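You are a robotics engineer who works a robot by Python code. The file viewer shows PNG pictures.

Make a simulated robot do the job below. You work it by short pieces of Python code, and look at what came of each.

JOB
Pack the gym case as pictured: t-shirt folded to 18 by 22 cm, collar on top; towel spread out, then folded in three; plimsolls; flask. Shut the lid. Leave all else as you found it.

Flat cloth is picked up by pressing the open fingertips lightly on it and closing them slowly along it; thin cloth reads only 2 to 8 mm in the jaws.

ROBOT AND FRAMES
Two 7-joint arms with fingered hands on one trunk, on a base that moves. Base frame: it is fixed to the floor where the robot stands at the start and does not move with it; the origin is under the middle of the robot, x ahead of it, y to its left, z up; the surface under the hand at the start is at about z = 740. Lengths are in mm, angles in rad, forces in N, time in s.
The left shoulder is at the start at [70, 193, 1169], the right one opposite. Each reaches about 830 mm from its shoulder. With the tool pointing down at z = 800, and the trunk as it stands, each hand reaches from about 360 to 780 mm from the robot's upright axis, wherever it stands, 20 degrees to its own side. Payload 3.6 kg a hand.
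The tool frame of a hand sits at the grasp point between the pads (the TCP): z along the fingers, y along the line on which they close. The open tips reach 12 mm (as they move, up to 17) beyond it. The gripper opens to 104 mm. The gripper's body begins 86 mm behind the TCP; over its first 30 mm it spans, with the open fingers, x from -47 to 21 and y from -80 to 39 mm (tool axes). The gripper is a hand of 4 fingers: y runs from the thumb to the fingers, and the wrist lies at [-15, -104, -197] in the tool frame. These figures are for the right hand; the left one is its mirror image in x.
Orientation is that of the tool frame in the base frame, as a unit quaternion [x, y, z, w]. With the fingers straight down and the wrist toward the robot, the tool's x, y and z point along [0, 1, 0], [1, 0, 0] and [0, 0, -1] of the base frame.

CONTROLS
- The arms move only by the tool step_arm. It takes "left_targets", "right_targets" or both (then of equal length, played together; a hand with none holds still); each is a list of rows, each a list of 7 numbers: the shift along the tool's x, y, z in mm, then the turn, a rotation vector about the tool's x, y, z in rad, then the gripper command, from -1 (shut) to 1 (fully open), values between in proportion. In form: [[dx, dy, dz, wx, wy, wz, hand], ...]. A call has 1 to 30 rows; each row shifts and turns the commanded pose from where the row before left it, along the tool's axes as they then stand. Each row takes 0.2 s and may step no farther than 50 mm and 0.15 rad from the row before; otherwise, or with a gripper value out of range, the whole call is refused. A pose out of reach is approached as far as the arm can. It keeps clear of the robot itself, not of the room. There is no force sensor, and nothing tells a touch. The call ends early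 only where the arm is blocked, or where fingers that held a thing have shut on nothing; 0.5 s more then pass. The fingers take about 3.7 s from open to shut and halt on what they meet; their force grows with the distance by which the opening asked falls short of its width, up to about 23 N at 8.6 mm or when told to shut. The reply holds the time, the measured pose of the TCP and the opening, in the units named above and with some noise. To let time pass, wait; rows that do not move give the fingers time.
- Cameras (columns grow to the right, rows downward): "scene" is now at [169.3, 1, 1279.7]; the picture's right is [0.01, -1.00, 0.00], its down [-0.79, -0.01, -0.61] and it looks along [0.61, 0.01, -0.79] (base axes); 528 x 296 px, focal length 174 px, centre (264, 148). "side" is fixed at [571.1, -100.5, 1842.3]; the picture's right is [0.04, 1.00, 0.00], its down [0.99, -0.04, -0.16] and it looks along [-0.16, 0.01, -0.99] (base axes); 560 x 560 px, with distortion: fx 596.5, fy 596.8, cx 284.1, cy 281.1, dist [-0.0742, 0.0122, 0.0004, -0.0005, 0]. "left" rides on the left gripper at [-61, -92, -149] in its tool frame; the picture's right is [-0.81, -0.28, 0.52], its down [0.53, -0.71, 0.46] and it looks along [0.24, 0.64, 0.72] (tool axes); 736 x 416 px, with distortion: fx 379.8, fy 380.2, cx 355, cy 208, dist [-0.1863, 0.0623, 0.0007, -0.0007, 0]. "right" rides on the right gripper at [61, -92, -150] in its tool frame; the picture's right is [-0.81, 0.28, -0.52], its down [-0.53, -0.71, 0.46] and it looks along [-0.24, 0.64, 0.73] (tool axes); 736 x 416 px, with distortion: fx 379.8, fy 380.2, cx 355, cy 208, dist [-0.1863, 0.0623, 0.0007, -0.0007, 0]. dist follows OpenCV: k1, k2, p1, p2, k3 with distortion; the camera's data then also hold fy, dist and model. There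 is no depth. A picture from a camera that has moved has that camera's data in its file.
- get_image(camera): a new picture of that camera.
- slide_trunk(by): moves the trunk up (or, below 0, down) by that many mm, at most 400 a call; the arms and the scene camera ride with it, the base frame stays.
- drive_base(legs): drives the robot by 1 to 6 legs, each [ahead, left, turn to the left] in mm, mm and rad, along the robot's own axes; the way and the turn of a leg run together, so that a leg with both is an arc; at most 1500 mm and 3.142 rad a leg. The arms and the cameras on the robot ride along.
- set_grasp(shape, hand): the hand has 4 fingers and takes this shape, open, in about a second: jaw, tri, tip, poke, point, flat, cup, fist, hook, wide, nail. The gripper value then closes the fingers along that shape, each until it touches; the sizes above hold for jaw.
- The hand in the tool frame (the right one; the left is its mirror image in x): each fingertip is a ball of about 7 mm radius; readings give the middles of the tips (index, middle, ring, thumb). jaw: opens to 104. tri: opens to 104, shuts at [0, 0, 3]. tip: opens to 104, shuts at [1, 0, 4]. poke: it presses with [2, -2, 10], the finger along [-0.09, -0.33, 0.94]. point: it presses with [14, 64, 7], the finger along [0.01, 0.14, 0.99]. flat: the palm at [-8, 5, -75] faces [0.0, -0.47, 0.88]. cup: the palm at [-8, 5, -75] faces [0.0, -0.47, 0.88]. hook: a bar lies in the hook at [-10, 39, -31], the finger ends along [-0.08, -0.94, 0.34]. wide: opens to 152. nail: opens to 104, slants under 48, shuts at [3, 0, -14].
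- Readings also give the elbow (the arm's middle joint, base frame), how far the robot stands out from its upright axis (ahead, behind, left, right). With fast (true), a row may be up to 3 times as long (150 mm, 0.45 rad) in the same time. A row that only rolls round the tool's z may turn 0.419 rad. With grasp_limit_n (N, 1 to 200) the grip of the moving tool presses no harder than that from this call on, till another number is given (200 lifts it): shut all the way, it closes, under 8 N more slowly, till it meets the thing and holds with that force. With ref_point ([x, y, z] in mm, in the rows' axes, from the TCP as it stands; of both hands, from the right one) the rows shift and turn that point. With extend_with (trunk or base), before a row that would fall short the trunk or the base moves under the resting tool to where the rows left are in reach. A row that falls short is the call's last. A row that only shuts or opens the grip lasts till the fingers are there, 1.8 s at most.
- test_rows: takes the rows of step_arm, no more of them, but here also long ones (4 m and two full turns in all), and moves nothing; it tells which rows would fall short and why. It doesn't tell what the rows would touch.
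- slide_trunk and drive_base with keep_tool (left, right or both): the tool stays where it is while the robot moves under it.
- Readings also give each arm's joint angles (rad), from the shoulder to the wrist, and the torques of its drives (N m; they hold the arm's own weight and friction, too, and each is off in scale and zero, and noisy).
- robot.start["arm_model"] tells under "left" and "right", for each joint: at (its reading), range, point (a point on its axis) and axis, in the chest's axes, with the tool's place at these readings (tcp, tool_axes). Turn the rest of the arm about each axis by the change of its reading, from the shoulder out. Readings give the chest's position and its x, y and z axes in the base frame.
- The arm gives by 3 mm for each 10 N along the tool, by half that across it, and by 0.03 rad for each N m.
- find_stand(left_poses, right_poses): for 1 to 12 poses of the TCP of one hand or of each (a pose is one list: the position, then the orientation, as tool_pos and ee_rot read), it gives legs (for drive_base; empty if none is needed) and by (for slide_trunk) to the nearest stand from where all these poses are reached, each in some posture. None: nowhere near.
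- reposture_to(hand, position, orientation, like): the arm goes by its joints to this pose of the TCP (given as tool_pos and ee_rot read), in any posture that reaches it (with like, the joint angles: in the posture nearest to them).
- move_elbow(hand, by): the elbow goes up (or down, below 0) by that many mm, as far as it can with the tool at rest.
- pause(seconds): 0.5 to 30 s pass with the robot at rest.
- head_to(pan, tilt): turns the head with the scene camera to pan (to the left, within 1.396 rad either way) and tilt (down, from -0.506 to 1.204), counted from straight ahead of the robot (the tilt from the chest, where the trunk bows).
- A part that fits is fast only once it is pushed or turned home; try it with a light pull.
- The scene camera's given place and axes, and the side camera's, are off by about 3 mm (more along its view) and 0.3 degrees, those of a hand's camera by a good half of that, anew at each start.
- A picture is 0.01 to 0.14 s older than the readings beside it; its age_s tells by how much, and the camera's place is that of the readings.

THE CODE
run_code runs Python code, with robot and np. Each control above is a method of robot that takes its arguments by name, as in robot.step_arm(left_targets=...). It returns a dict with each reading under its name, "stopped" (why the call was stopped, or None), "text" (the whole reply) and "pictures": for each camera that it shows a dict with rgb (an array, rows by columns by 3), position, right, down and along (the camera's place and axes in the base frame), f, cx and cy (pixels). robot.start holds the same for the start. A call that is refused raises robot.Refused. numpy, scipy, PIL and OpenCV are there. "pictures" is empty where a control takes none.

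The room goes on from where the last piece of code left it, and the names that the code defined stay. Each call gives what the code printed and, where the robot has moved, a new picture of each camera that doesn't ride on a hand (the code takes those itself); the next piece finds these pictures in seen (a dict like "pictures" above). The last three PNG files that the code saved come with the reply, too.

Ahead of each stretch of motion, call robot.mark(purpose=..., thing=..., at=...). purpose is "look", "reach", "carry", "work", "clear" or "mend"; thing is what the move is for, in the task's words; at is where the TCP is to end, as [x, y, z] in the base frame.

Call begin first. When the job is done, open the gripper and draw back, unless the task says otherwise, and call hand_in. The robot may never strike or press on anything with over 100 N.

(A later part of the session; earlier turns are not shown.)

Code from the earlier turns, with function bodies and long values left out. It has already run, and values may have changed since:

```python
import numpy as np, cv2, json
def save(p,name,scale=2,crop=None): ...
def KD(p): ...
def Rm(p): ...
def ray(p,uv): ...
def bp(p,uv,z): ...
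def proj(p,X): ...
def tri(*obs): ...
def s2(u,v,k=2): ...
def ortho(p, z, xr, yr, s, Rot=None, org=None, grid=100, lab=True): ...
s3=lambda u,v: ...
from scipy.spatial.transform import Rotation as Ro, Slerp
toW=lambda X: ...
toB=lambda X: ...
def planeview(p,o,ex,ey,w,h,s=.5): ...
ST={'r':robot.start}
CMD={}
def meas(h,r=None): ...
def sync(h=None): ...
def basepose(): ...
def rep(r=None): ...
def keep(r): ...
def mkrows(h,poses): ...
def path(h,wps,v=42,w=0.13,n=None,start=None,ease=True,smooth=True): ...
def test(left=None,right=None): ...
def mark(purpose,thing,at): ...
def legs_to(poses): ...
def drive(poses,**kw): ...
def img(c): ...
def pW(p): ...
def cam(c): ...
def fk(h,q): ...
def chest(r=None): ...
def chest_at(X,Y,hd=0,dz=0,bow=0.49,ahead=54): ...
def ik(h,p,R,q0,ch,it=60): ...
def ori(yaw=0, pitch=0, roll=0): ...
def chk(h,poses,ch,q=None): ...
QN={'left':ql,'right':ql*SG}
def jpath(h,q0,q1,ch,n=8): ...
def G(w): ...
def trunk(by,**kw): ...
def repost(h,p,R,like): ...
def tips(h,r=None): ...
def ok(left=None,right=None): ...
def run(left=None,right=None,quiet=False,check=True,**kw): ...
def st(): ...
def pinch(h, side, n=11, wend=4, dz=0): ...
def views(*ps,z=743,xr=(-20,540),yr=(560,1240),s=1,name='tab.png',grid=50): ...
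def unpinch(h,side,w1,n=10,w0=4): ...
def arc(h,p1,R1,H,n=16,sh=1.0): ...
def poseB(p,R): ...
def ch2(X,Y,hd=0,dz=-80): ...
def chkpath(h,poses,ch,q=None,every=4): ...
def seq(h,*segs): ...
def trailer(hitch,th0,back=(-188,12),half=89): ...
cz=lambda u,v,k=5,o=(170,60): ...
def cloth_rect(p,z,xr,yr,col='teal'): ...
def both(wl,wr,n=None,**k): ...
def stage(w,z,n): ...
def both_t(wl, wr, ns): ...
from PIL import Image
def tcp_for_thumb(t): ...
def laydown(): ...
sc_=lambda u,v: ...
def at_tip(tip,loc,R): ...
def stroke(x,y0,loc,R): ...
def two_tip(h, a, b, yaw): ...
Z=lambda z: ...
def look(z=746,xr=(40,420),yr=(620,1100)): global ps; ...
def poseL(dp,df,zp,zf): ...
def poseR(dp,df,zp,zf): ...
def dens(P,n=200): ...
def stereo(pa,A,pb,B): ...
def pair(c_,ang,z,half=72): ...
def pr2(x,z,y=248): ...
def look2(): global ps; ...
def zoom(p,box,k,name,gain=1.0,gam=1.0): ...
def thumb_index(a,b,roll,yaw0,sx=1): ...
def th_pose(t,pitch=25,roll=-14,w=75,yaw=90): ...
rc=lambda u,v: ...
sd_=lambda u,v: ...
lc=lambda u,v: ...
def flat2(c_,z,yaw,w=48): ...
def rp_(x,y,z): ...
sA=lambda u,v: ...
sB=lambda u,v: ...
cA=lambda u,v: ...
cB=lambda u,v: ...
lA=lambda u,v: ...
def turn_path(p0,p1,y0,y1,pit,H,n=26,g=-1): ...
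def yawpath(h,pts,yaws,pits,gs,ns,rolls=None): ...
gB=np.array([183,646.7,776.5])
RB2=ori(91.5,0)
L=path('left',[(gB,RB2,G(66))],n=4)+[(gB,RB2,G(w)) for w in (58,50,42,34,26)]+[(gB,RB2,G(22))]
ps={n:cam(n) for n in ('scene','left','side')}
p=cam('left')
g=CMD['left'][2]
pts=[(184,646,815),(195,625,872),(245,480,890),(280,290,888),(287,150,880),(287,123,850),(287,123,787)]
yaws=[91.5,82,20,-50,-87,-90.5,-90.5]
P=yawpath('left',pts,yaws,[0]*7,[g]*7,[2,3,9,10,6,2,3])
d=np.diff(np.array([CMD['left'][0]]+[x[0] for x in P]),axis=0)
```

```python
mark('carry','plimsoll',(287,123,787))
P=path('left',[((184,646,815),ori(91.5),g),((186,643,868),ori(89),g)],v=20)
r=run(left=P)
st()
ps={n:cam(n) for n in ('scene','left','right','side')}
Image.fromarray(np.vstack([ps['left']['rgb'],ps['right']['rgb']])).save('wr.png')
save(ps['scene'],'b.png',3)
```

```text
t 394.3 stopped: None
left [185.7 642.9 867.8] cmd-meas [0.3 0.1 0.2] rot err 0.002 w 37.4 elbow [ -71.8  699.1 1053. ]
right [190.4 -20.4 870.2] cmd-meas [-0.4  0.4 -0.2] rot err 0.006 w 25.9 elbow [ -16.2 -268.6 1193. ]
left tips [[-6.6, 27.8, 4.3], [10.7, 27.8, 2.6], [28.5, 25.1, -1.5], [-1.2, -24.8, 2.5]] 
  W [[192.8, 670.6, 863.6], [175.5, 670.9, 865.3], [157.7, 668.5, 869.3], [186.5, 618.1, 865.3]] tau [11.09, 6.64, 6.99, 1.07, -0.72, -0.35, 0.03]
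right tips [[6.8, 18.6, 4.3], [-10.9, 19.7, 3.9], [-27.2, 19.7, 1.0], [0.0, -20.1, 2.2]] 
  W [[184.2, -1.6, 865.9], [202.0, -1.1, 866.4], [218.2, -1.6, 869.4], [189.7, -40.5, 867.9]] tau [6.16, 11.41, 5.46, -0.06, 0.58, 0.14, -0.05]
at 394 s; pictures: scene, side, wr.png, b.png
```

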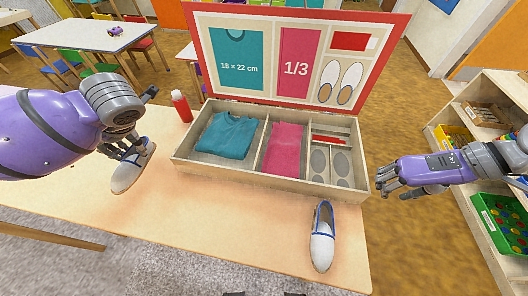

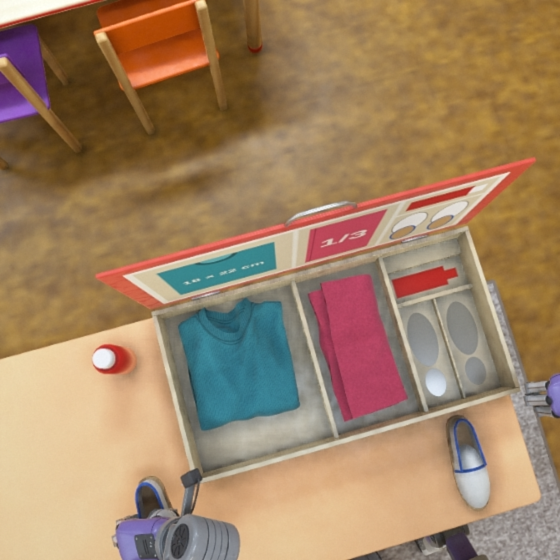

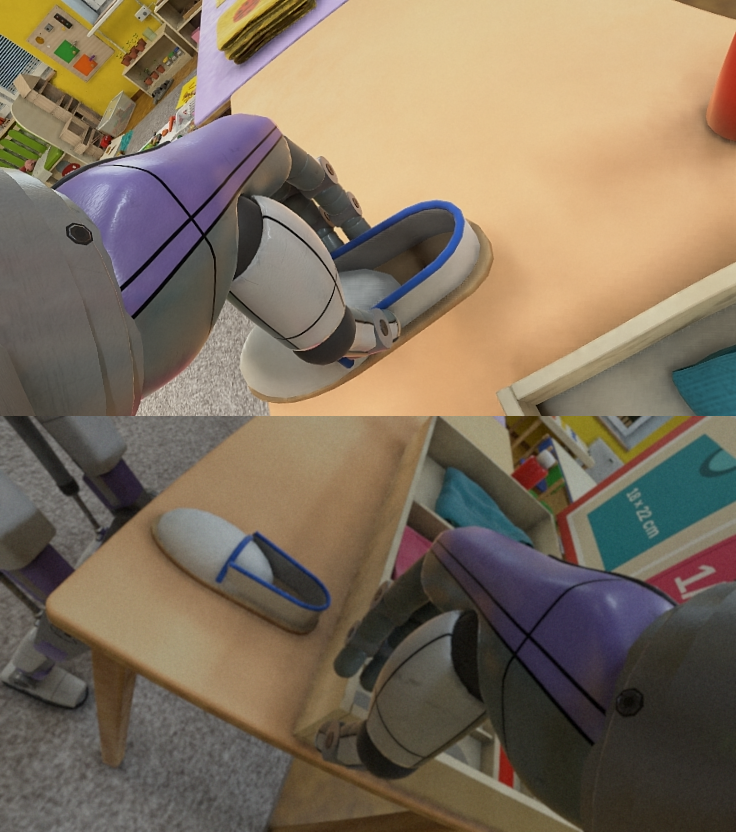

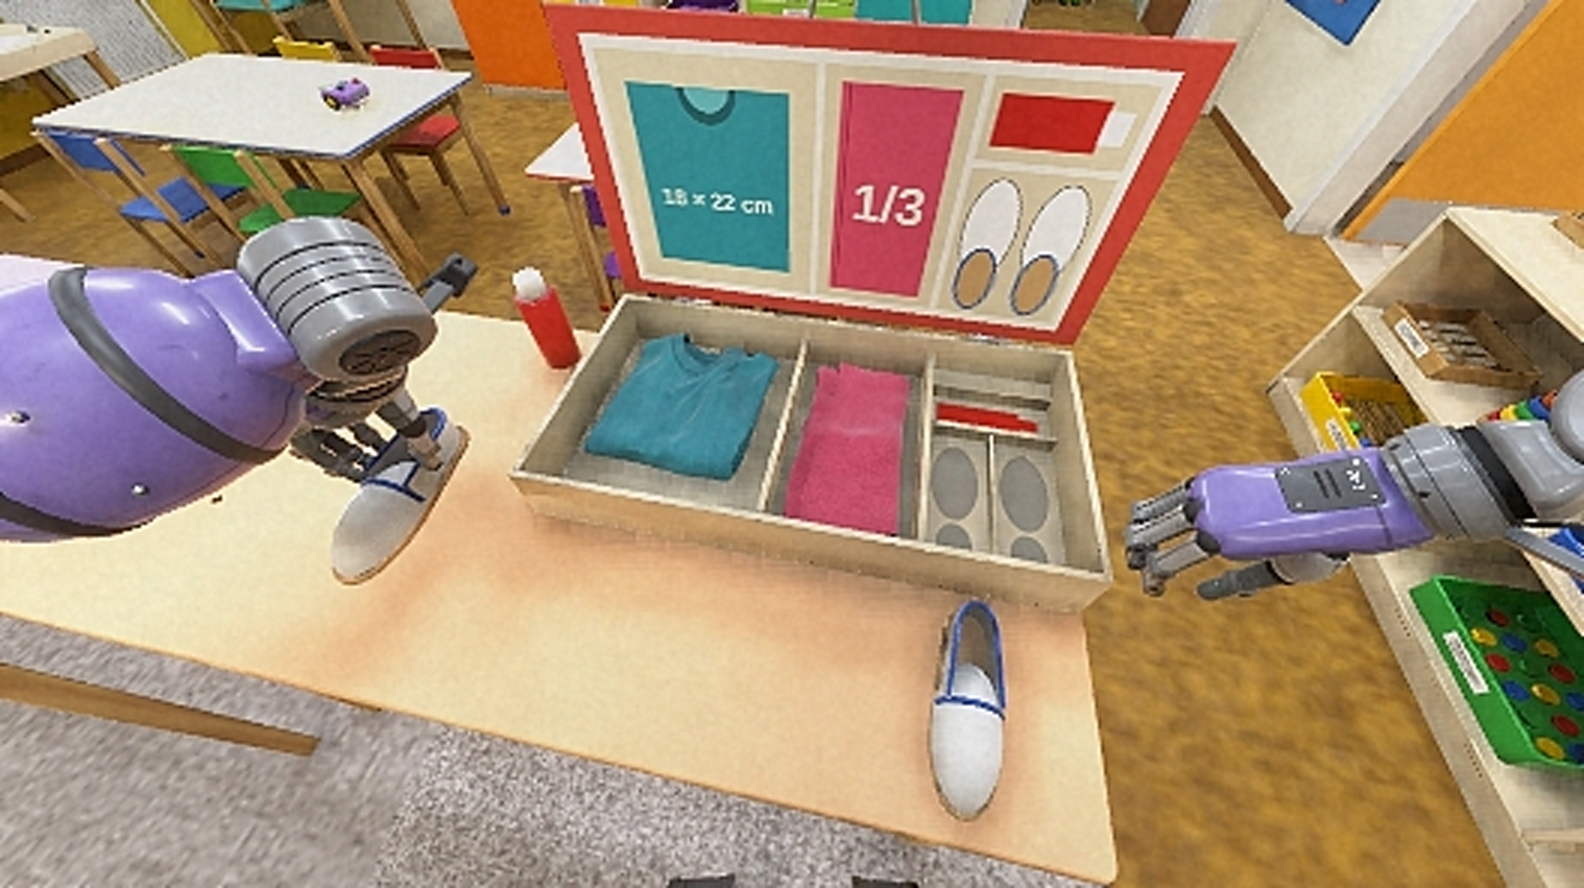

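```python
pts=[(200,615,882),(245,480,890),(280,290,888),(287,160,880),(287,124,860)]
yaws=[80,20,-50,-85,-90.5]
P=yawpath('left',pts,yaws,[0]*5,[g]*5,[2,8,9,6,3])
r=run(left=P)
st()
ps={n:cam(n) for n in ('scene','left','right','side')}
Image.fromarray(np.vstack([ps['left']['rgb'],ps['right']['rgb']])).resize((736*3//2,416*3)).save('wr.png')
zoom(ps['scene'],(260,90,420,250),6,'b.png')
zoom(ps['side'],(360,220,560,440),5,'a.png')
```

```text
t 400.2 stopped: None
left [287.2 123.6 859.4] cmd-meas [-0.2  0.4  0.6] rot err 0.008 w 36.7 elbow [ 132.5  461.8 1036. ]
right [190.5 -20.5 870.4] cmd-meas [-0.5  0.5 -0.4] rot err 0.006 w 25.9 elbow [ -16.2 -268.6 1194. ]
left tips [[-5.3, 28.3, 3.6], [10.5, 28.2, 3.9], [28.4, 24.0, 0.1], [-0.1, -24.7, 3.1]] 
  W [[281.8, 95.3, 855.7], [297.6, 95.4, 855.4], [315.5, 99.5, 859.3], [287.2, 148.3, 856.4]] tau [15.73, 1.33, 7.6, 2.22, -0.01, 0.52, 0.01]
right tips [[6.8, 18.6, 4.3], [-10.9, 19.7, 3.9], [-27.2, 19.7, 1.0], [0.0, -20.1, 2.2]] 
  W [[184.3, -1.7, 866.1], [202.0, -1.2, 866.6], [218.3, -1.7, 869.6], [189.8, -40.6, 868.1]] tau [6.07, 11.26, 4.73, -0.04, 0.54, 0.2, -0.02]
at 400 s; pictures: scene, side, wr.png, b.png, a.png
```

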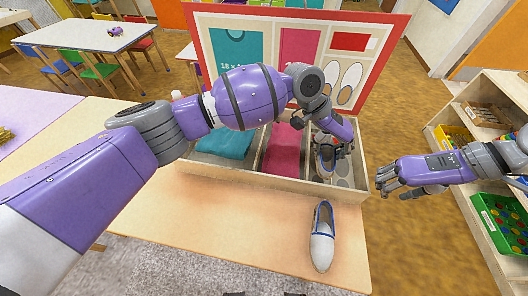

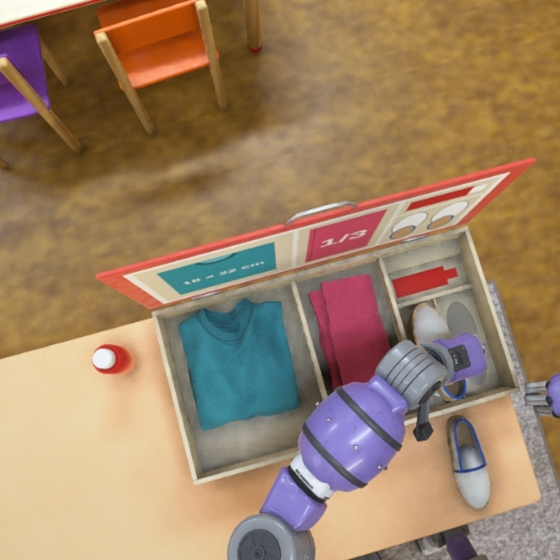

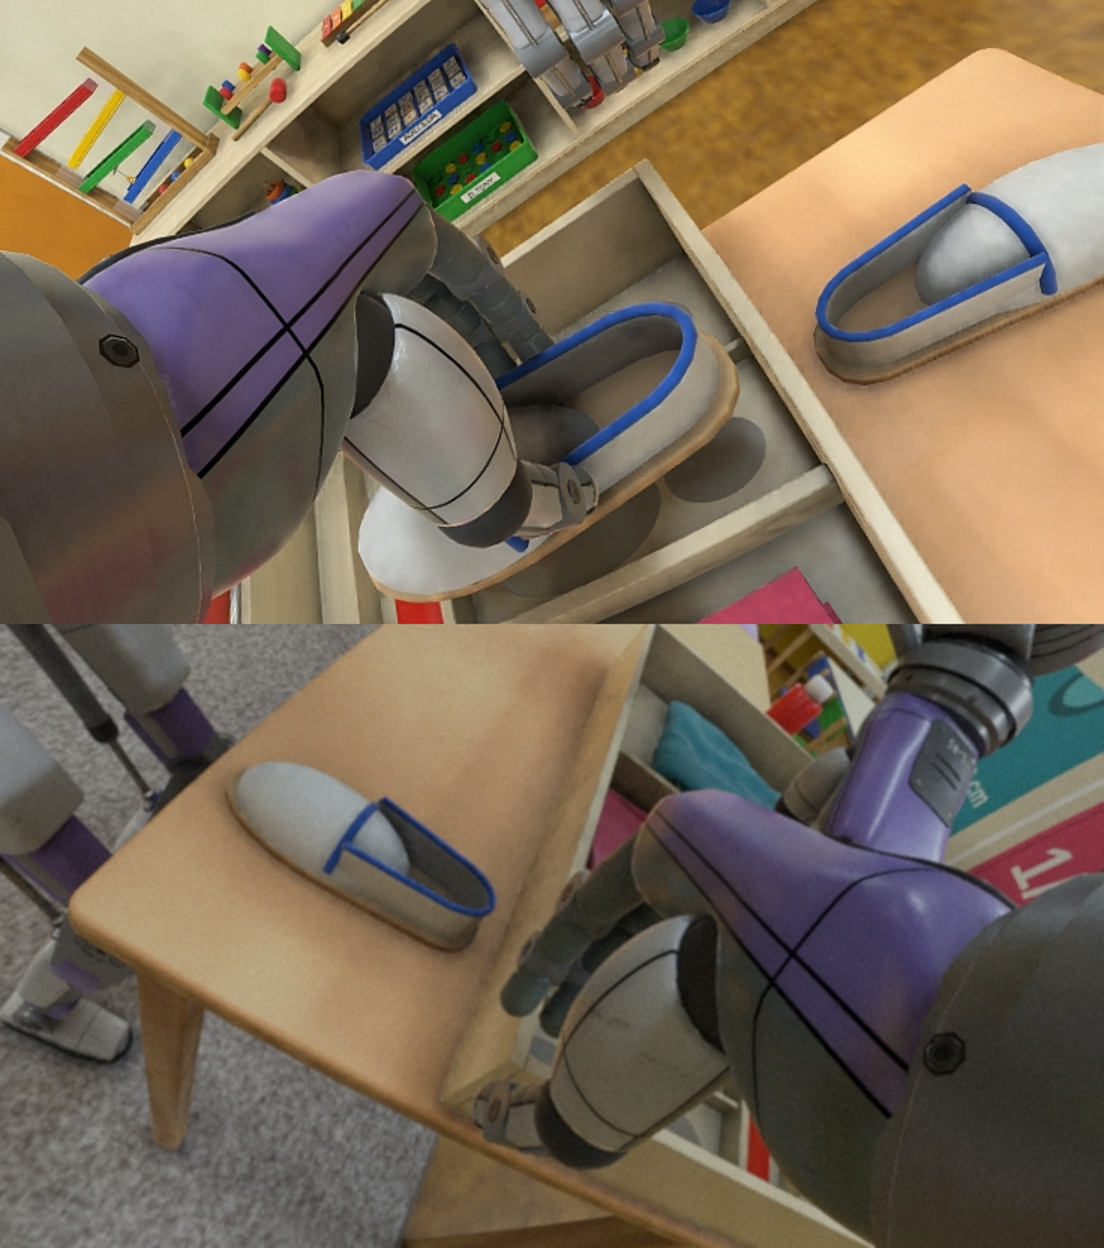

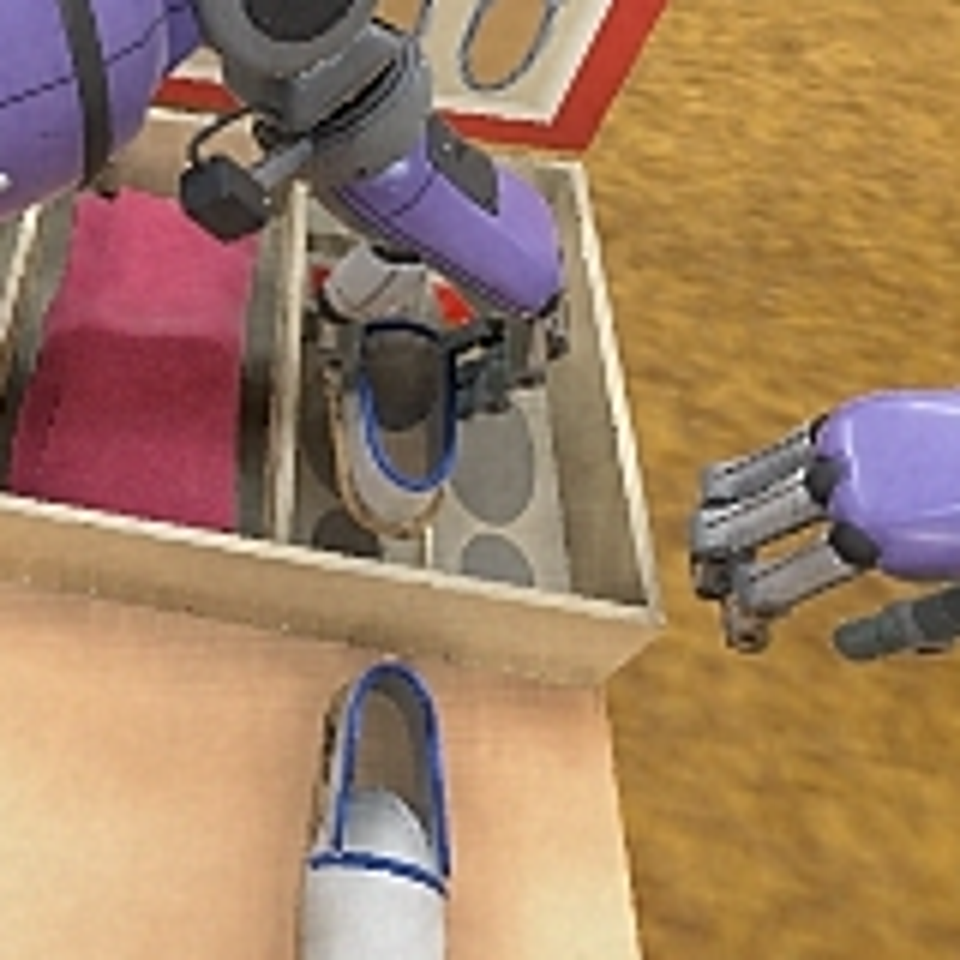

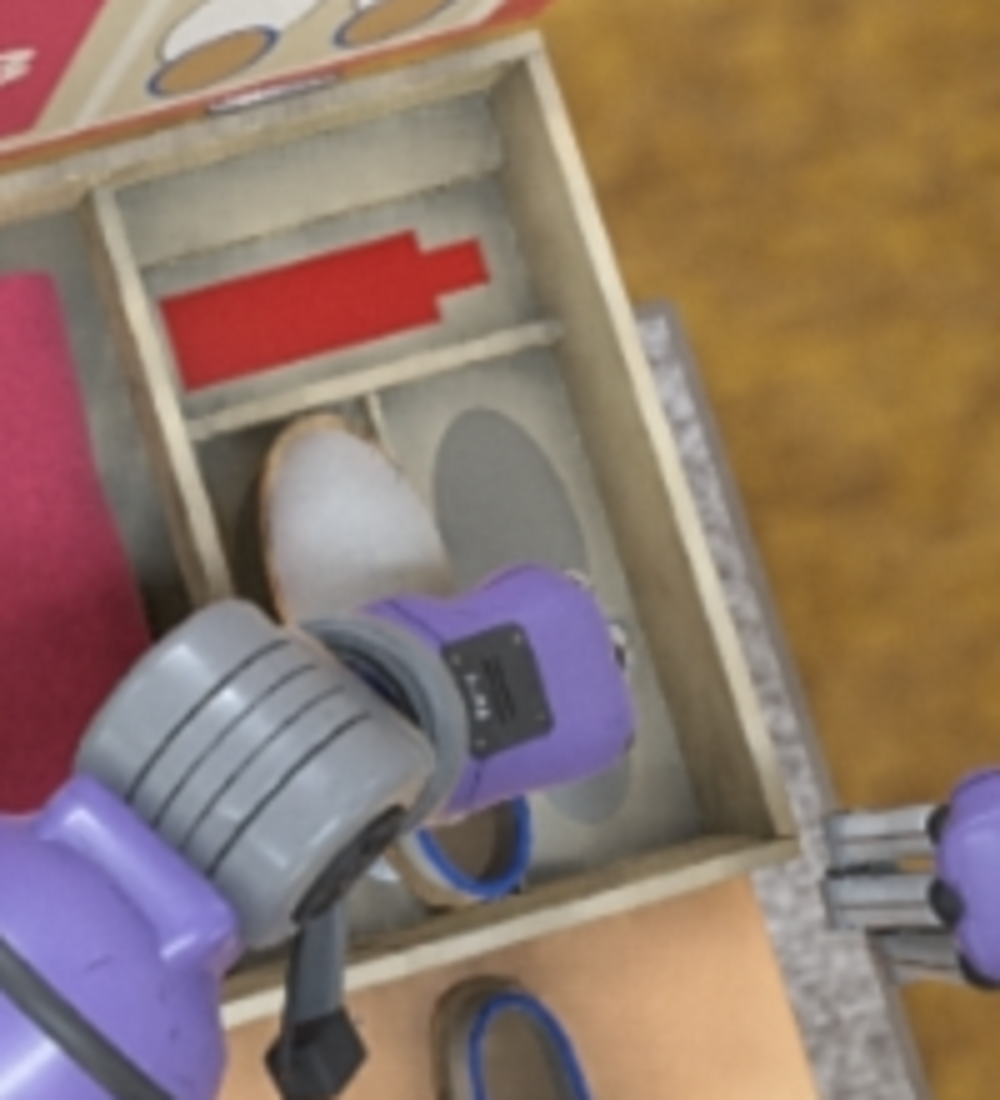

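```python
L=ps['left']
a=ortho(L,829,(190,430),(40,210),.25,grid=20)
b=ortho(L,816,(190,430),(40,210),.25,grid=20)
c=ortho(ps['side'],829,(190,430),(40,210),.25,grid=20)
d=ortho(L,790,(190,430),(40,210),.25,grid=20)
print(type(a))
A=[np.array(x) for x in (a,b,c,d)]
Image.fromarray(np.hstack(A[:2])).save('a.png');Image.fromarray(np.hstack(A[2:])).save('b.png')
```

```text
<class 'numpy.ndarray'>
at 400 s; pictures: a.png, b.png
```

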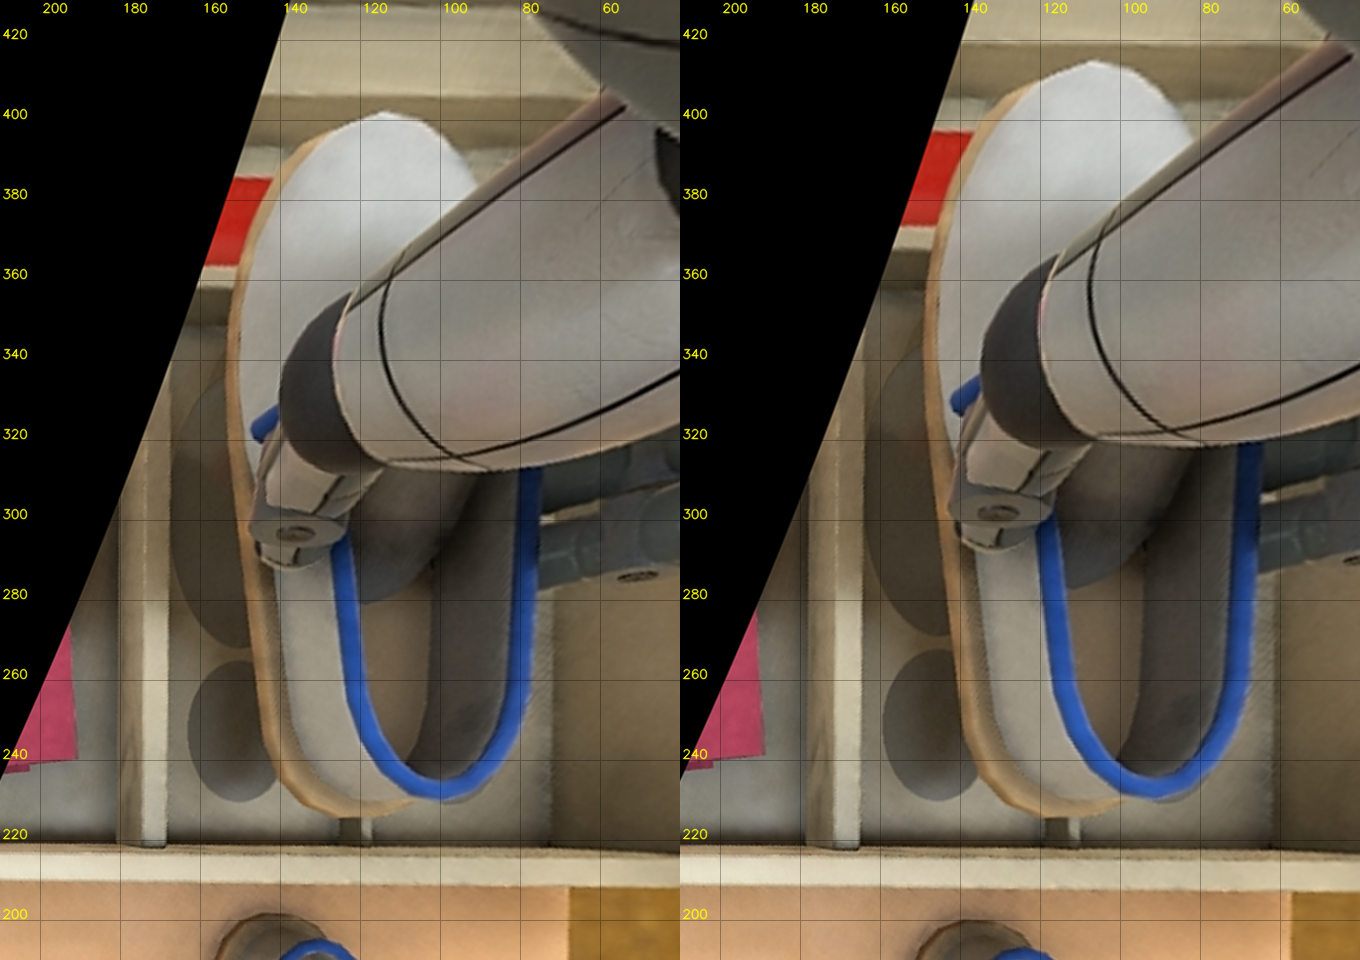

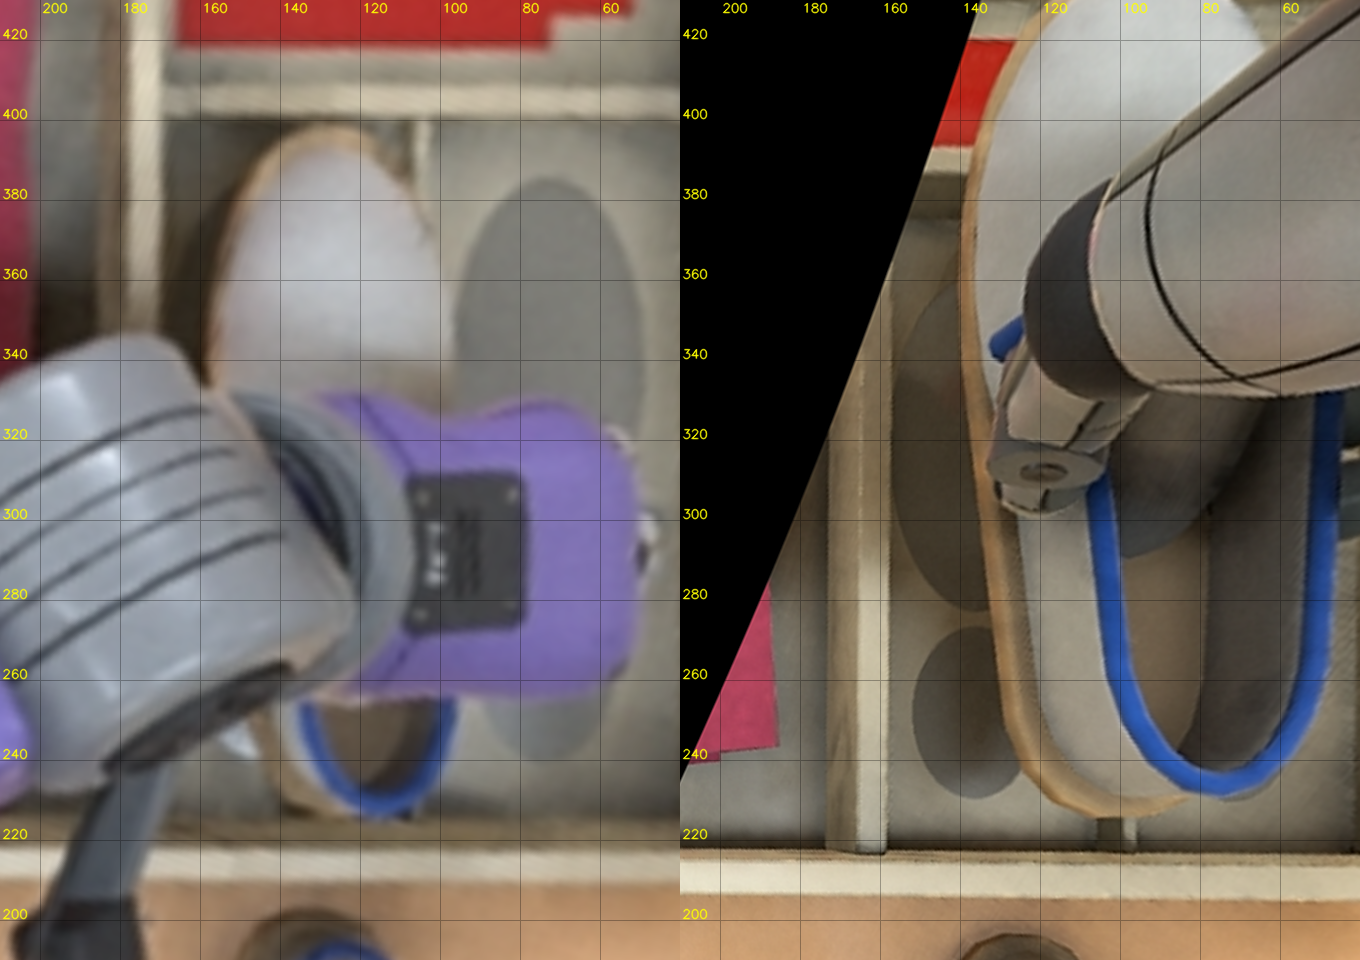

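```python
P=path('left',[((285.8,122.3,835),ori(-92),g),((285.8,122,800),ori(-92),g)],v=16)
P+=path('left',[((285.8,122,787.2),ori(-92),g)],n=3,start=P[-1])
r=run(left=P)
st()
ps={n:cam(n) for n in ('scene','left','right','side')}
save(ps['left'],'wr.png',2)
zoom(ps['scene'],(260,90,420,250),6,'b.png')
zoom(ps['side'],(360,220,560,440),5,'a.png')
```

```text
t 402.3 stopped: None
left [286.  122.2 787.3] cmd-meas [-0.2 -0.2 -0.1] rot err 0.004 w 36.7 elbow [ 121.   448.1 1004. ]
right [190.4 -20.5 870.3] cmd-meas [-0.4  0.5 -0.3] rot err 0.006 w 25.9 elbow [ -16.2 -268.6 1194. ]
left tips [[-5.3, 28.3, 3.6], [10.5, 28.2, 3.9], [28.4, 24.0, 0.1], [-0.1, -24.7, 3.1]] 
  W [[279.7, 94.1, 783.6], [295.5, 93.6, 783.4], [313.5, 97.2, 787.2], [286.9, 146.9, 784.2]] tau [15.37, 0.95, 7.4, 2.34, 0.11, 0.34, -0.04]
right tips [[6.8, 18.6, 4.3], [-10.9, 19.7, 3.9], [-27.2, 19.7, 1.0], [0.0, -20.1, 2.2]] 
  W [[184.2, -1.7, 866.0], [201.9, -1.2, 866.5], [218.2, -1.7, 869.5], [189.7, -40.6, 868.0]] tau [5.73, 11.31, 4.85, -0.22, 0.53, 0.2, 0.01]
at 402 s; pictures: scene, side, wr.png, b.png, a.png
```

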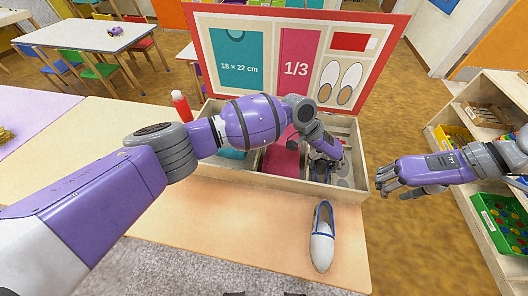

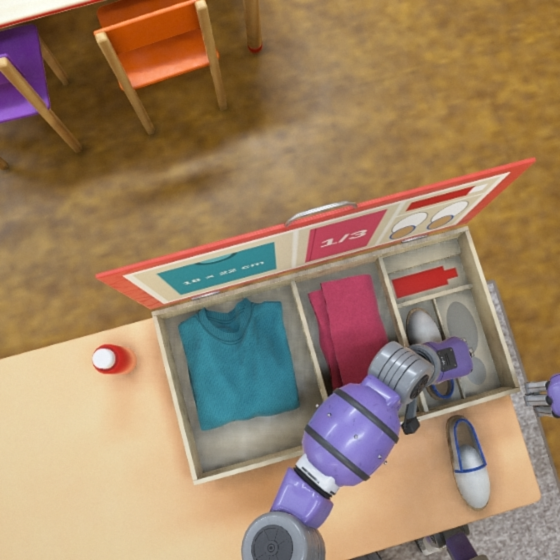

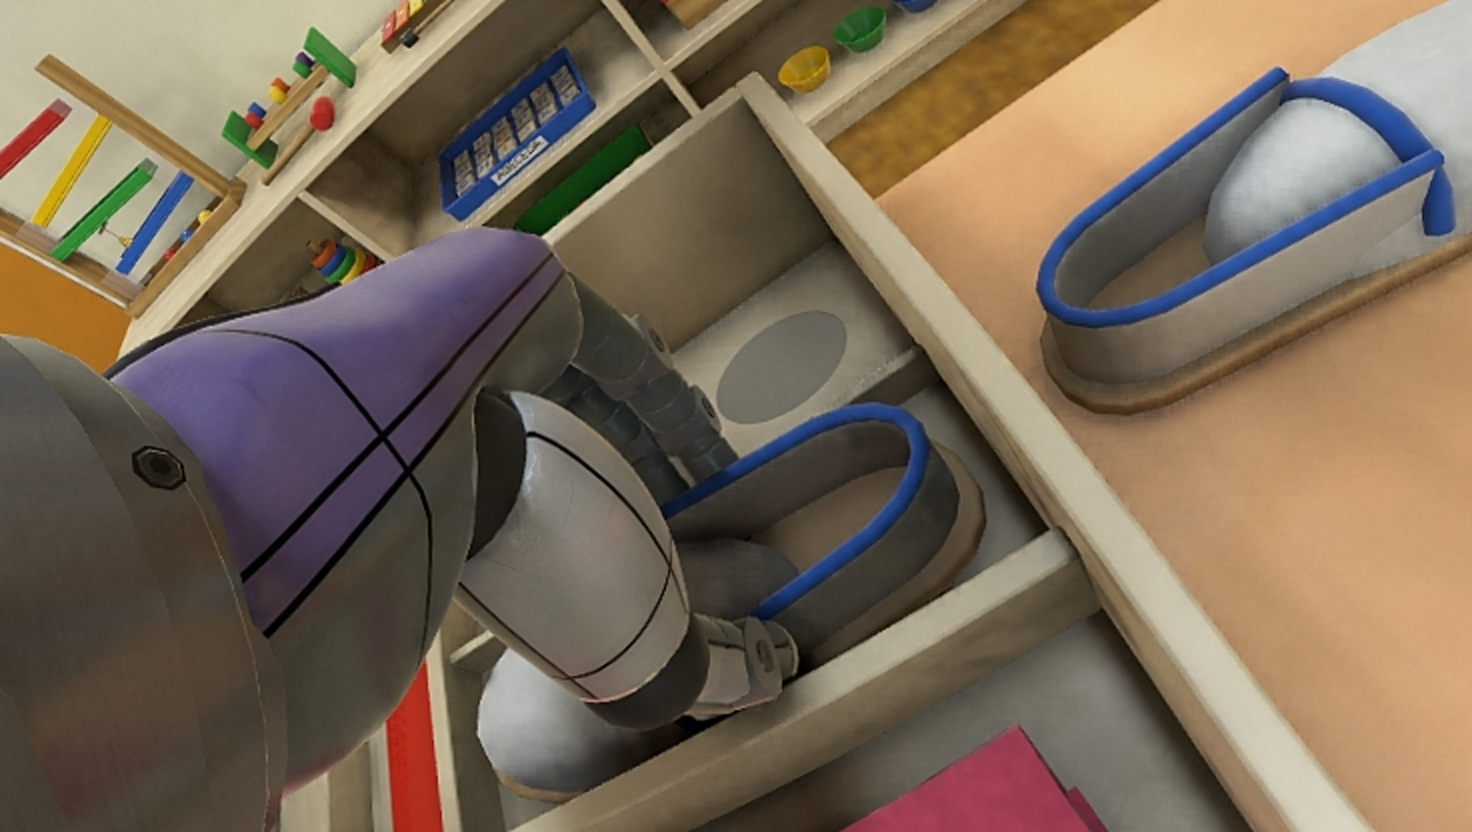

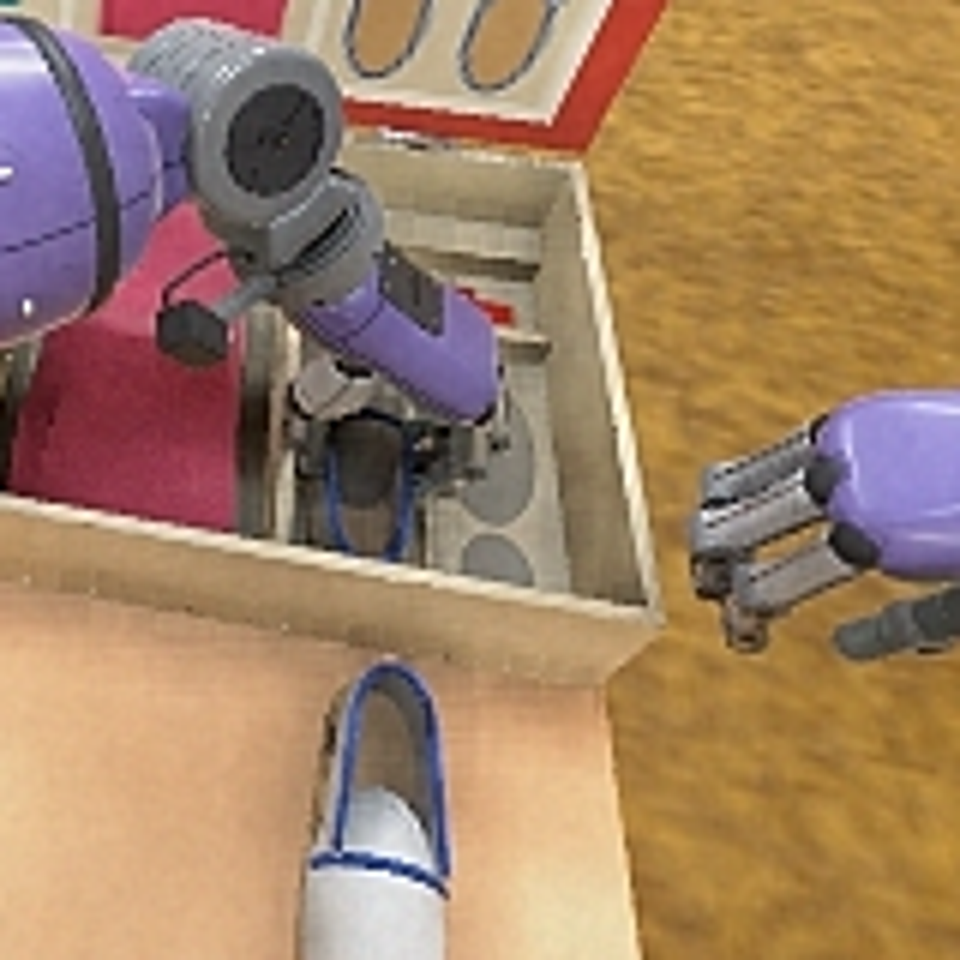

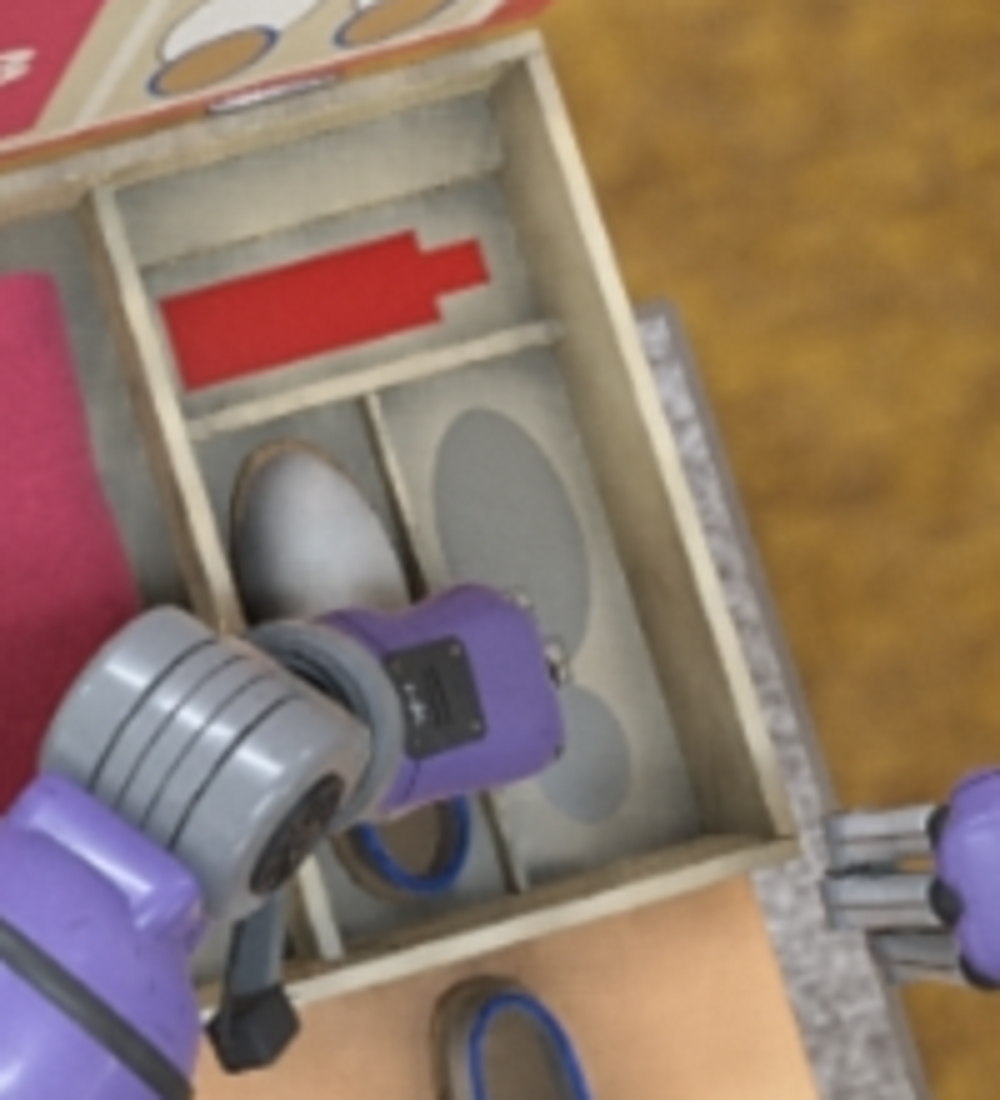

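```python
def worst(h,poses,ch,q=None):
    q=np.array(q if q is not None else QN[h]); wm=9; em=0; wj=0
    for i,P_ in enumerate(poses):
        q,ep,er,mg,pts=ik(h,np.array(P_[0],float),P_[1],q,ch,it=60 if i==0 else 25); em=max(em,ep+er*200)
        if mg.min()<wm: wm=mg.min(); wj=(i,mg.argmin()+1)
    return round(float(wm),2),wj,round(float(em)),q
print(chest()[0], ch2(-196,205,10.5,-25)[0], QN)
def shoeA(pit=-8):
    out=[]
    pts=np.array([(129,111.5,776.5),(132,111,875),(200,85,890),(270,58,885),(287,52,860),(287,52,795)]); ys=[-92,-88,-10,70,90,90]; pp=[0,0,0,pit/2,pit,pit]
    for u in np.linspace(0,5,16):
        p=[np.interp(u,range(6),pts[:,k]) for k in range(3)]
        out.append((p,ori(np.interp(u,range(6),ys),np.interp(u,range(6),pp))))
    return out
for X,Y,hd in [(-205,480,-12),(-200,440,-12),(-200,400,-15),(-200,440,-20),(-200,400,-25),(-200,360,-25),(-200,460,0),(-200,420,0)]:
    print(X,Y,hd,worst('right',shoeA(),ch2(X,Y,hd,-25))[:3], worst('left',[((447,663,815),ori(0,0,-75))],ch2(X,Y,hd,-25))[:3])
```

```text
[-139.6  218.4 1154.2] [-139.3  215.5 1155.2] {'left': array([ 1.3,  0.5, -1.2,  1.7,  0.9, -1. , -0.2]), 'right': array([ 1.3,  0.5, -1.2,  1.7,  0.9, -1. ,  0.2])}
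-205 480 -12 (0.01, (0, np.int64(6)), 0) (0.85, (0, np.int64(6)), 0)
-200 440 -12 (0.05, (3, np.int64(6)), 0) (0.76, (0, np.int64(6)), 0)
-200 400 -15 (0.0, (3, np.int64(2)), 0) (0.58, (0, np.int64(4)), 0)
-200 440 -20 (0.03, (3, np.int64(6)), 0) (0.74, (0, np.int64(6)), 0)
-200 400 -25 (0.0, (3, np.int64(2)), 10) (0.62, (0, np.int64(6)), 0)
-200 360 -25 (0.0, (2, np.int64(2)), 36) (0.16, (0, np.int64(4)), 3)
-200 460 0 (0.0, (2, np.int64(6)), 8) (0.59, (0, np.int64(4)), 0)
-200 420 0 (0.0, (0, np.int64(6)), 20) (0.16, (0, np.int64(4)), 1)
at 402 s; pictures: none, as the robot has not moved
```

```python
pickA=[((129,111.5,880),ori(-92)),((129,111.5,776.5),ori(-92))]
res=[]
for X in (-200,-240,-280):
  for Y in (480,540,600):
    for hd in (-10,-25,-40):
        c=ch2(X,Y,hd,-25)
        a=worst('right',pickA,c); b=worst('left',[((447,663,815),ori(0,0,-75)),((447,663,900),ori(0,0,-75))],c)
        print(X,Y,hd,a[:3],b[:3])
```

```text
-200 480 -10 (0.04, (0, np.int64(6)), 0) (0.86, (0, np.int64(6)), 0)
-200 480 -25 (0.14, (0, np.int64(6)), 0) (0.81, (0, np.int64(6)), 0)
-200 480 -40 (0.22, (0, np.int64(6)), 0) (0.73, (0, np.int64(6)), 0)
-200 540 -10 (0.07, (0, np.int64(6)), 0) (0.82, (0, np.int64(2)), 0)
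-200 540 -25 (0.16, (0, np.int64(6)), 0) (0.9, (0, np.int64(2)), 0)
-200 540 -40 (0.24, (0, np.int64(6)), 0) (0.87, (0, np.int64(6)), 0)
-200 600 -10 (0.16, (0, np.int64(6)), 0) (0.78, (0, np.int64(2)), 0)
-200 600 -25 (0.2, (0, np.int64(6)), 0) (0.87, (0, np.int64(2)), 0)
-200 600 -40 (0.26, (0, np.int64(6)), 0) (0.84, (0, np.int64(2)), 0)
-240 480 -10 (0.08, (0, np.int64(6)), 0) (0.51, (0, np.int64(4)), 0)
-240 480 -25 (0.18, (0, np.int64(6)), 0) (0.78, (0, np.int64(6)), 0)
-240 480 -40 (0.24, (0, np.int64(6)), 0) (0.7, (0, np.int64(6)), 0)
-240 540 -10 (0.11, (0, np.int64(6)), 0) (0.76, (0, np.int64(4)), 0)
-240 540 -25 (0.19, (0, np.int64(6)), 0) (0.92, (1, np.int64(6)), 0)
-240 540 -40 (0.25, (0, np.int64(6)), 0) (0.85, (0, np.int64(6)), 0)
-240 600 -10 (0.17, (0, np.int64(6)), 0) (0.72, (0, np.int64(2)), 0)
-240 600 -25 (0.23, (0, np.int64(6)), 0) (0.88, (0, np.int64(2)), 0)
-240 600 -40 (0.26, (0, np.int64(6)), 0) (0.9, (0, np.int64(2)), 0)
-280 480 -10 (0.12, (0, np.int64(6)), 0) (0.0, (0, np.int64(4)), 1234)
-280 480 -25 (0.2, (0, np.int64(6)), 0) (0.16, (0, np.int64(4)), 1)
-280 480 -40 (0.23, (0, np.int64(6)), 0) (0.4, (0, np.int64(4)), 0)
-280 540 -10 (0.14, (0, np.int64(6)), 0) (0.0, (1, np.int64(1)), 1403)
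-280 540 -25 (0.22, (0, np.int64(6)), 0) (0.67, (0, np.int64(4)), 0)
-280 540 -40 (0.24, (0, np.int64(6)), 0) (0.79, (0, np.int64(4)), 0)
-280 600 -10 (0.2, (0, np.int64(6)), 0) (0.4, (0, np.int64(4)), 0)
-280 600 -25 (0.24, (0, np.int64(6)), 0) (0.84, (0, np.int64(4)), 0)
-280 600 -40 (0.26, (0, np.int64(6)), 0) (0.95, (1, np.int64(6)), 0)
at 402 s; pictures: none, as the robot has not moved
```

```python
print({k:v for k,v in ST['r'].items() if 'out' in k or 'trunk' in k})
def shoeA(pit=-8,n=16):
    out=[]
    pts=np.array([(129,111.5,776.5),(130,111,815),(160,95,880),(240,70,885),(287,52,860),(287,52,795)]); ys=[-92,-85,-35,45,90,90]; pp=[0,0,0,pit/2,pit,pit]
    for u in np.linspace(0,5,n):
        p=[np.interp(u,range(6),pts[:,k]) for k in range(3)]
        out.append((p,ori(np.interp(u,range(6),ys),np.interp(u,range(6),pp))))
    return out
for dz in (-25,):
  for X,Y,hd in [(-200,440,-12),(-200,420,-16),(-200,440,-16),(-200,460,-16),(-200,420,-20),(-200,440,-20),(-200,460,-20),(-205,430,-25),(-205,450,-25)]:
    c=ch2(X,Y,hd,dz); S=shoeA()
    q=QN['right']; ms=[]
    for i,P_ in enumerate(S):
        q,ep,er,mg,pts=ik('right',np.array(P_[0],float),P_[1],q,c,it=60 if i==0 else 25); ms.append('%.2f/%d'%(mg.min(),mg.argmin()+1)+('!' if ep>1 else ''))
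    print(X,Y,hd,dz,' '.join(ms))
```

```text
{"left joints allow a turn about the tool's z of": [0.698, -2.443], 'trunk travel left (down, up)': [-378.0, 159.0], 'stands out': [550.0, 260.0, 260.0, 570.0]}
-200 440 -12 -25 0.17/6 0.16/6 0.15/6 0.14/6 0.14/4 0.08/4 0.03/6 0.22/4 0.46/4 0.65/6 0.60/6 0.52/6 0.44/6 0.48/6 0.51/6 0.54/6
-200 420 -16 -25 0.14/2 0.14/2 0.13/6 0.12/6 0.14/6 0.11/4 0.04/6 0.20/6 0.47/4 0.64/6 0.62/6 0.54/6 0.45/6 0.49/6 0.52/6 0.54/6
-200 440 -16 -25 0.16/6 0.15/6 0.14/6 0.13/6 0.15/6 0.12/6 0.04/6 0.25/6 0.51/4 0.64/6 0.60/6 0.52/6 0.43/6 0.47/6 0.50/6 0.52/6
-200 460 -16 -25 0.18/6 0.17/6 0.16/6 0.15/6 0.16/6 0.13/6 0.05/6 0.30/6 0.56/4 0.63/6 0.58/6 0.50/6 0.40/6 0.44/6 0.47/6 0.49/6
-200 420 -20 -25 0.14/2 0.13/2 0.12/2 0.12/6 0.14/6 0.12/6 0.05/6 0.21/6 0.52/4 0.64/6 0.62/6 0.54/6 0.44/6 0.48/6 0.50/6 0.52/6
-200 440 -20 -25 0.16/2 0.15/6 0.14/6 0.13/6 0.15/6 0.12/6 0.05/6 0.26/6 0.56/4 0.63/6 0.60/6 0.52/6 0.42/6 0.45/6 0.48/6 0.49/6
-200 460 -20 -25 0.18/6 0.17/6 0.16/6 0.15/6 0.16/6 0.13/6 0.07/6 0.30/6 0.60/4 0.62/6 0.58/6 0.49/6 0.39/6 0.42/6 0.44/6 0.46/6
-205 430 -25 -25 0.14/2 0.13/2 0.13/2 0.12/6 0.14/6 0.12/6 0.07/6 0.27/6 0.58/6 0.64/6 0.60/6 0.52/6 0.40/6 0.43/6 0.45/6 0.47/6
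-205 450 -25 -25 0.16/6 0.15/6 0.14/6 0.13/6 0.15/6 0.13/6 0.08/6 0.31/6 0.60/6 0.63/6 0.59/6 0.49/6 0.37/6 0.39/6 0.41/6 0.28/4
at 402 s; pictures: none, as the robot has not moved
```

```python
def rebase(p,R,frm,to):
    # pose given in W with base at 'frm' -> same pose relative to the base at 'to'
    a=np.radians(to[2]-frm[2]); Rz=Ro.from_euler('z',a).as_matrix()
    q=Rz@(np.array(p,float)-[frm[0],frm[1],0])+[to[0],to[1],0]
    return q,Rz@R
b=basepose(); NOW=(b[0],b[1],np.degrees(b[2])); SA=(-202,460,-18)
pl,Rl=rebase((415,765,900),ori(0,0,-62),SA,NOW); pr,Rr=rebase((129,111.5,865),ori(-92),SA,NOW)
print(NOW,pl,pr)
dy=NOW[2]-SA[2]
p0=CMD['left'][0].copy()
rel=[(p0,ori(-92),G(30)),(p0,ori(-92),G(37)),(p0+[0,-1,0],ori(-92),G(42)),(p0+[0,-2.7,0],ori(-92),G(47)),(p0+[0,-4.5,0],ori(-92),G(52)),(p0+[0,-4.5,0],ori(-92),G(52))]
sv=list(CMD['left']); CMD['left']=list(rel[-1])
wl=[((286,117.5,812),ori(-92),G(52)),((286,125,868),ori(-89),G(52)),((282,270,900),ori(-52,0,-8),G(60)),((250,520,912),ori(-3,0,-32),G(70)),(pl,Rl,G(80))]
pR=CMD['right'][0].copy(); RR=CMD['right'][1].copy()
wr=[(pR,RR,G(24)),(pR,RR,G(24)),((215,-15,876),ori(62),G(32)),((262,15,880),ori(0),G(50)),(pr,Rr,G(66))]
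PP=both_t(wl,wr,[2,2,7,9,9]); CMD['left']=sv
chkpath('left',PP['left'],chest(),q=ST['r']['left_joint angles'],every=4)
chkpath('right',PP['right'],chest(),q=ST['r']['right_joint angles'],every=4)
for h in PP:
    print(np.linalg.norm(np.diff([x[0] for x in PP[h]],axis=0),axis=1).max(), max(Ro.from_matrix(PP[h][i][1].T@PP[h][i+1][1]).magnitude() for i in range(len(PP[h])-1)))
```

```text
(np.float64(-196.0802215094617), np.float64(205.3477945652214), np.float64(10.483592385876817)) [200.8 767.7 900. ] [261.1  56.9 865. ]
   l 0 [286. 118. 796.] err 0 mg 0.43 j2 [1.59, 0.03, -1.32, 1.25, 1.44, -1.1, -0.74] elb [119. 443. 999.] wr [305. 221. 994.]
   l 4 [286. 134. 876.] err 0 mg 0.54 j2 [1.72, 0.13, -1.3, 1.46, 1.45, -1.14, -0.43] elb [ 130.  477. 1037.] wr [ 293.  241. 1072.]
   l 8 [284. 219. 895.] err 0 mg 0.78 j4 [1.7, 0.42, -1.25, 1.73, 1.36, -1.12, -0.04] elb [  98.  561. 1040.] wr [ 266.  330. 1089.]
   l 12 [278. 321. 904.] err 0 mg 0.61 j4 [1.62, 0.74, -1.14, 1.9, 1.36, -1.06, 0.22] elb [  32.  639. 1041.] wr [ 235.  438. 1089.]
   l 16 [263. 434. 910.] err 0 mg 0.55 j4 [1.43, 1.08, -0.96, 1.96, 1.5, -0.92, 0.33] elb [ -64.  697. 1054.] wr [ 189.  560. 1080.]
   l 20 [246. 548. 912.] err 0 mg 0.64 j4 [1.13, 1.36, -0.74, 1.87, 1.81, -0.72, 0.26] elb [-147.  719. 1087.] wr [ 138.  673. 1063.]
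   l 24 [225. 658. 908.] err 0 mg 0.87 j5 [0.39, 1.16, 0.17, 1.61, 1.99, -0.9, 0.04] elb [-196.  697. 1022.] wr [  80.  784. 1023.]
   l 28 [201. 768. 900.] err 0 mg 0.73 j6 [0.58, 0.85, 0.53, 1.22, 1.78, -1.27, 0.02] elb [-165.  658.  952.] wr [ 23. 877. 979.]
left worst margin (np.float64(0.43438768296306673), 0, np.int64(2)) max err 0
   r 0 [190. -20. 870.] err 0 mg 0.37 j4 [1.06, 1.7, -0.89, 2.15, 2.11, -0.86, -1.18] elb [ -25. -274. 1169.] wr [ 201. -125. 1067.]
   r 4 [191. -20. 870.] err 0 mg 0.35 j4 [1.22, 1.71, -1.05, 2.17, 2.07, -0.84, -1.1] elb [ -31. -275. 1167.] wr [ 195. -125. 1068.]
   r 8 [206. -17. 874.] err 0 mg 0.29 j4 [1.3, 1.73, -1.13, 2.22, 1.91, -0.7, -0.77] elb [ -40. -277. 1170.] wr [ 183. -120. 1071.]
   r 12 [226. -11. 877.] err 0 mg 0.20 j4 [1.24, 1.74, -1.07, 2.31, 1.46, -0.59, -0.05] elb [ -39. -276. 1174.] wr [ 168.  -99. 1074.]
   r 16 [253.   3. 879.] err 0 mg 0.10 j4 [1.21, 1.6, -0.99, 2.41, 0.87, -0.88, 0.89] elb [ -11. -272. 1144.] wr [ 160.  -48. 1077.]
   r 20 [262.  19. 880.] err 0 mg 0.04 j4 [1.27, 1.34, -0.99, 2.47, 0.66, -1.45, 1.42] elb [  40. -248. 1087.] wr [ 157.   17. 1077.]
   r 24 [262.  37. 875.] err 0 mg 0.11 j4 [1.75, 1.1, -1.49, 2.41, 0.73, -1.85, 2.03] elb [ 116. -199. 1090.] wr [ 168.   85. 1072.]
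   r 28 [261.  57. 865.] err 0 mg 0.09 j6 [2.09, 0.83, -1.87, 2.22, 1.11, -1.91, 2.68] elb [ 177. -135. 1136.] wr [ 201.  144. 1062.]
right worst margin (np.float64(0.04358348799677447), 20, np.int64(4)) max err 0
30.12143263530131 0.10517411048721989
7.78980696893117 0.12317449354502744
at 402 s; pictures: none, as the robot has not moved
```

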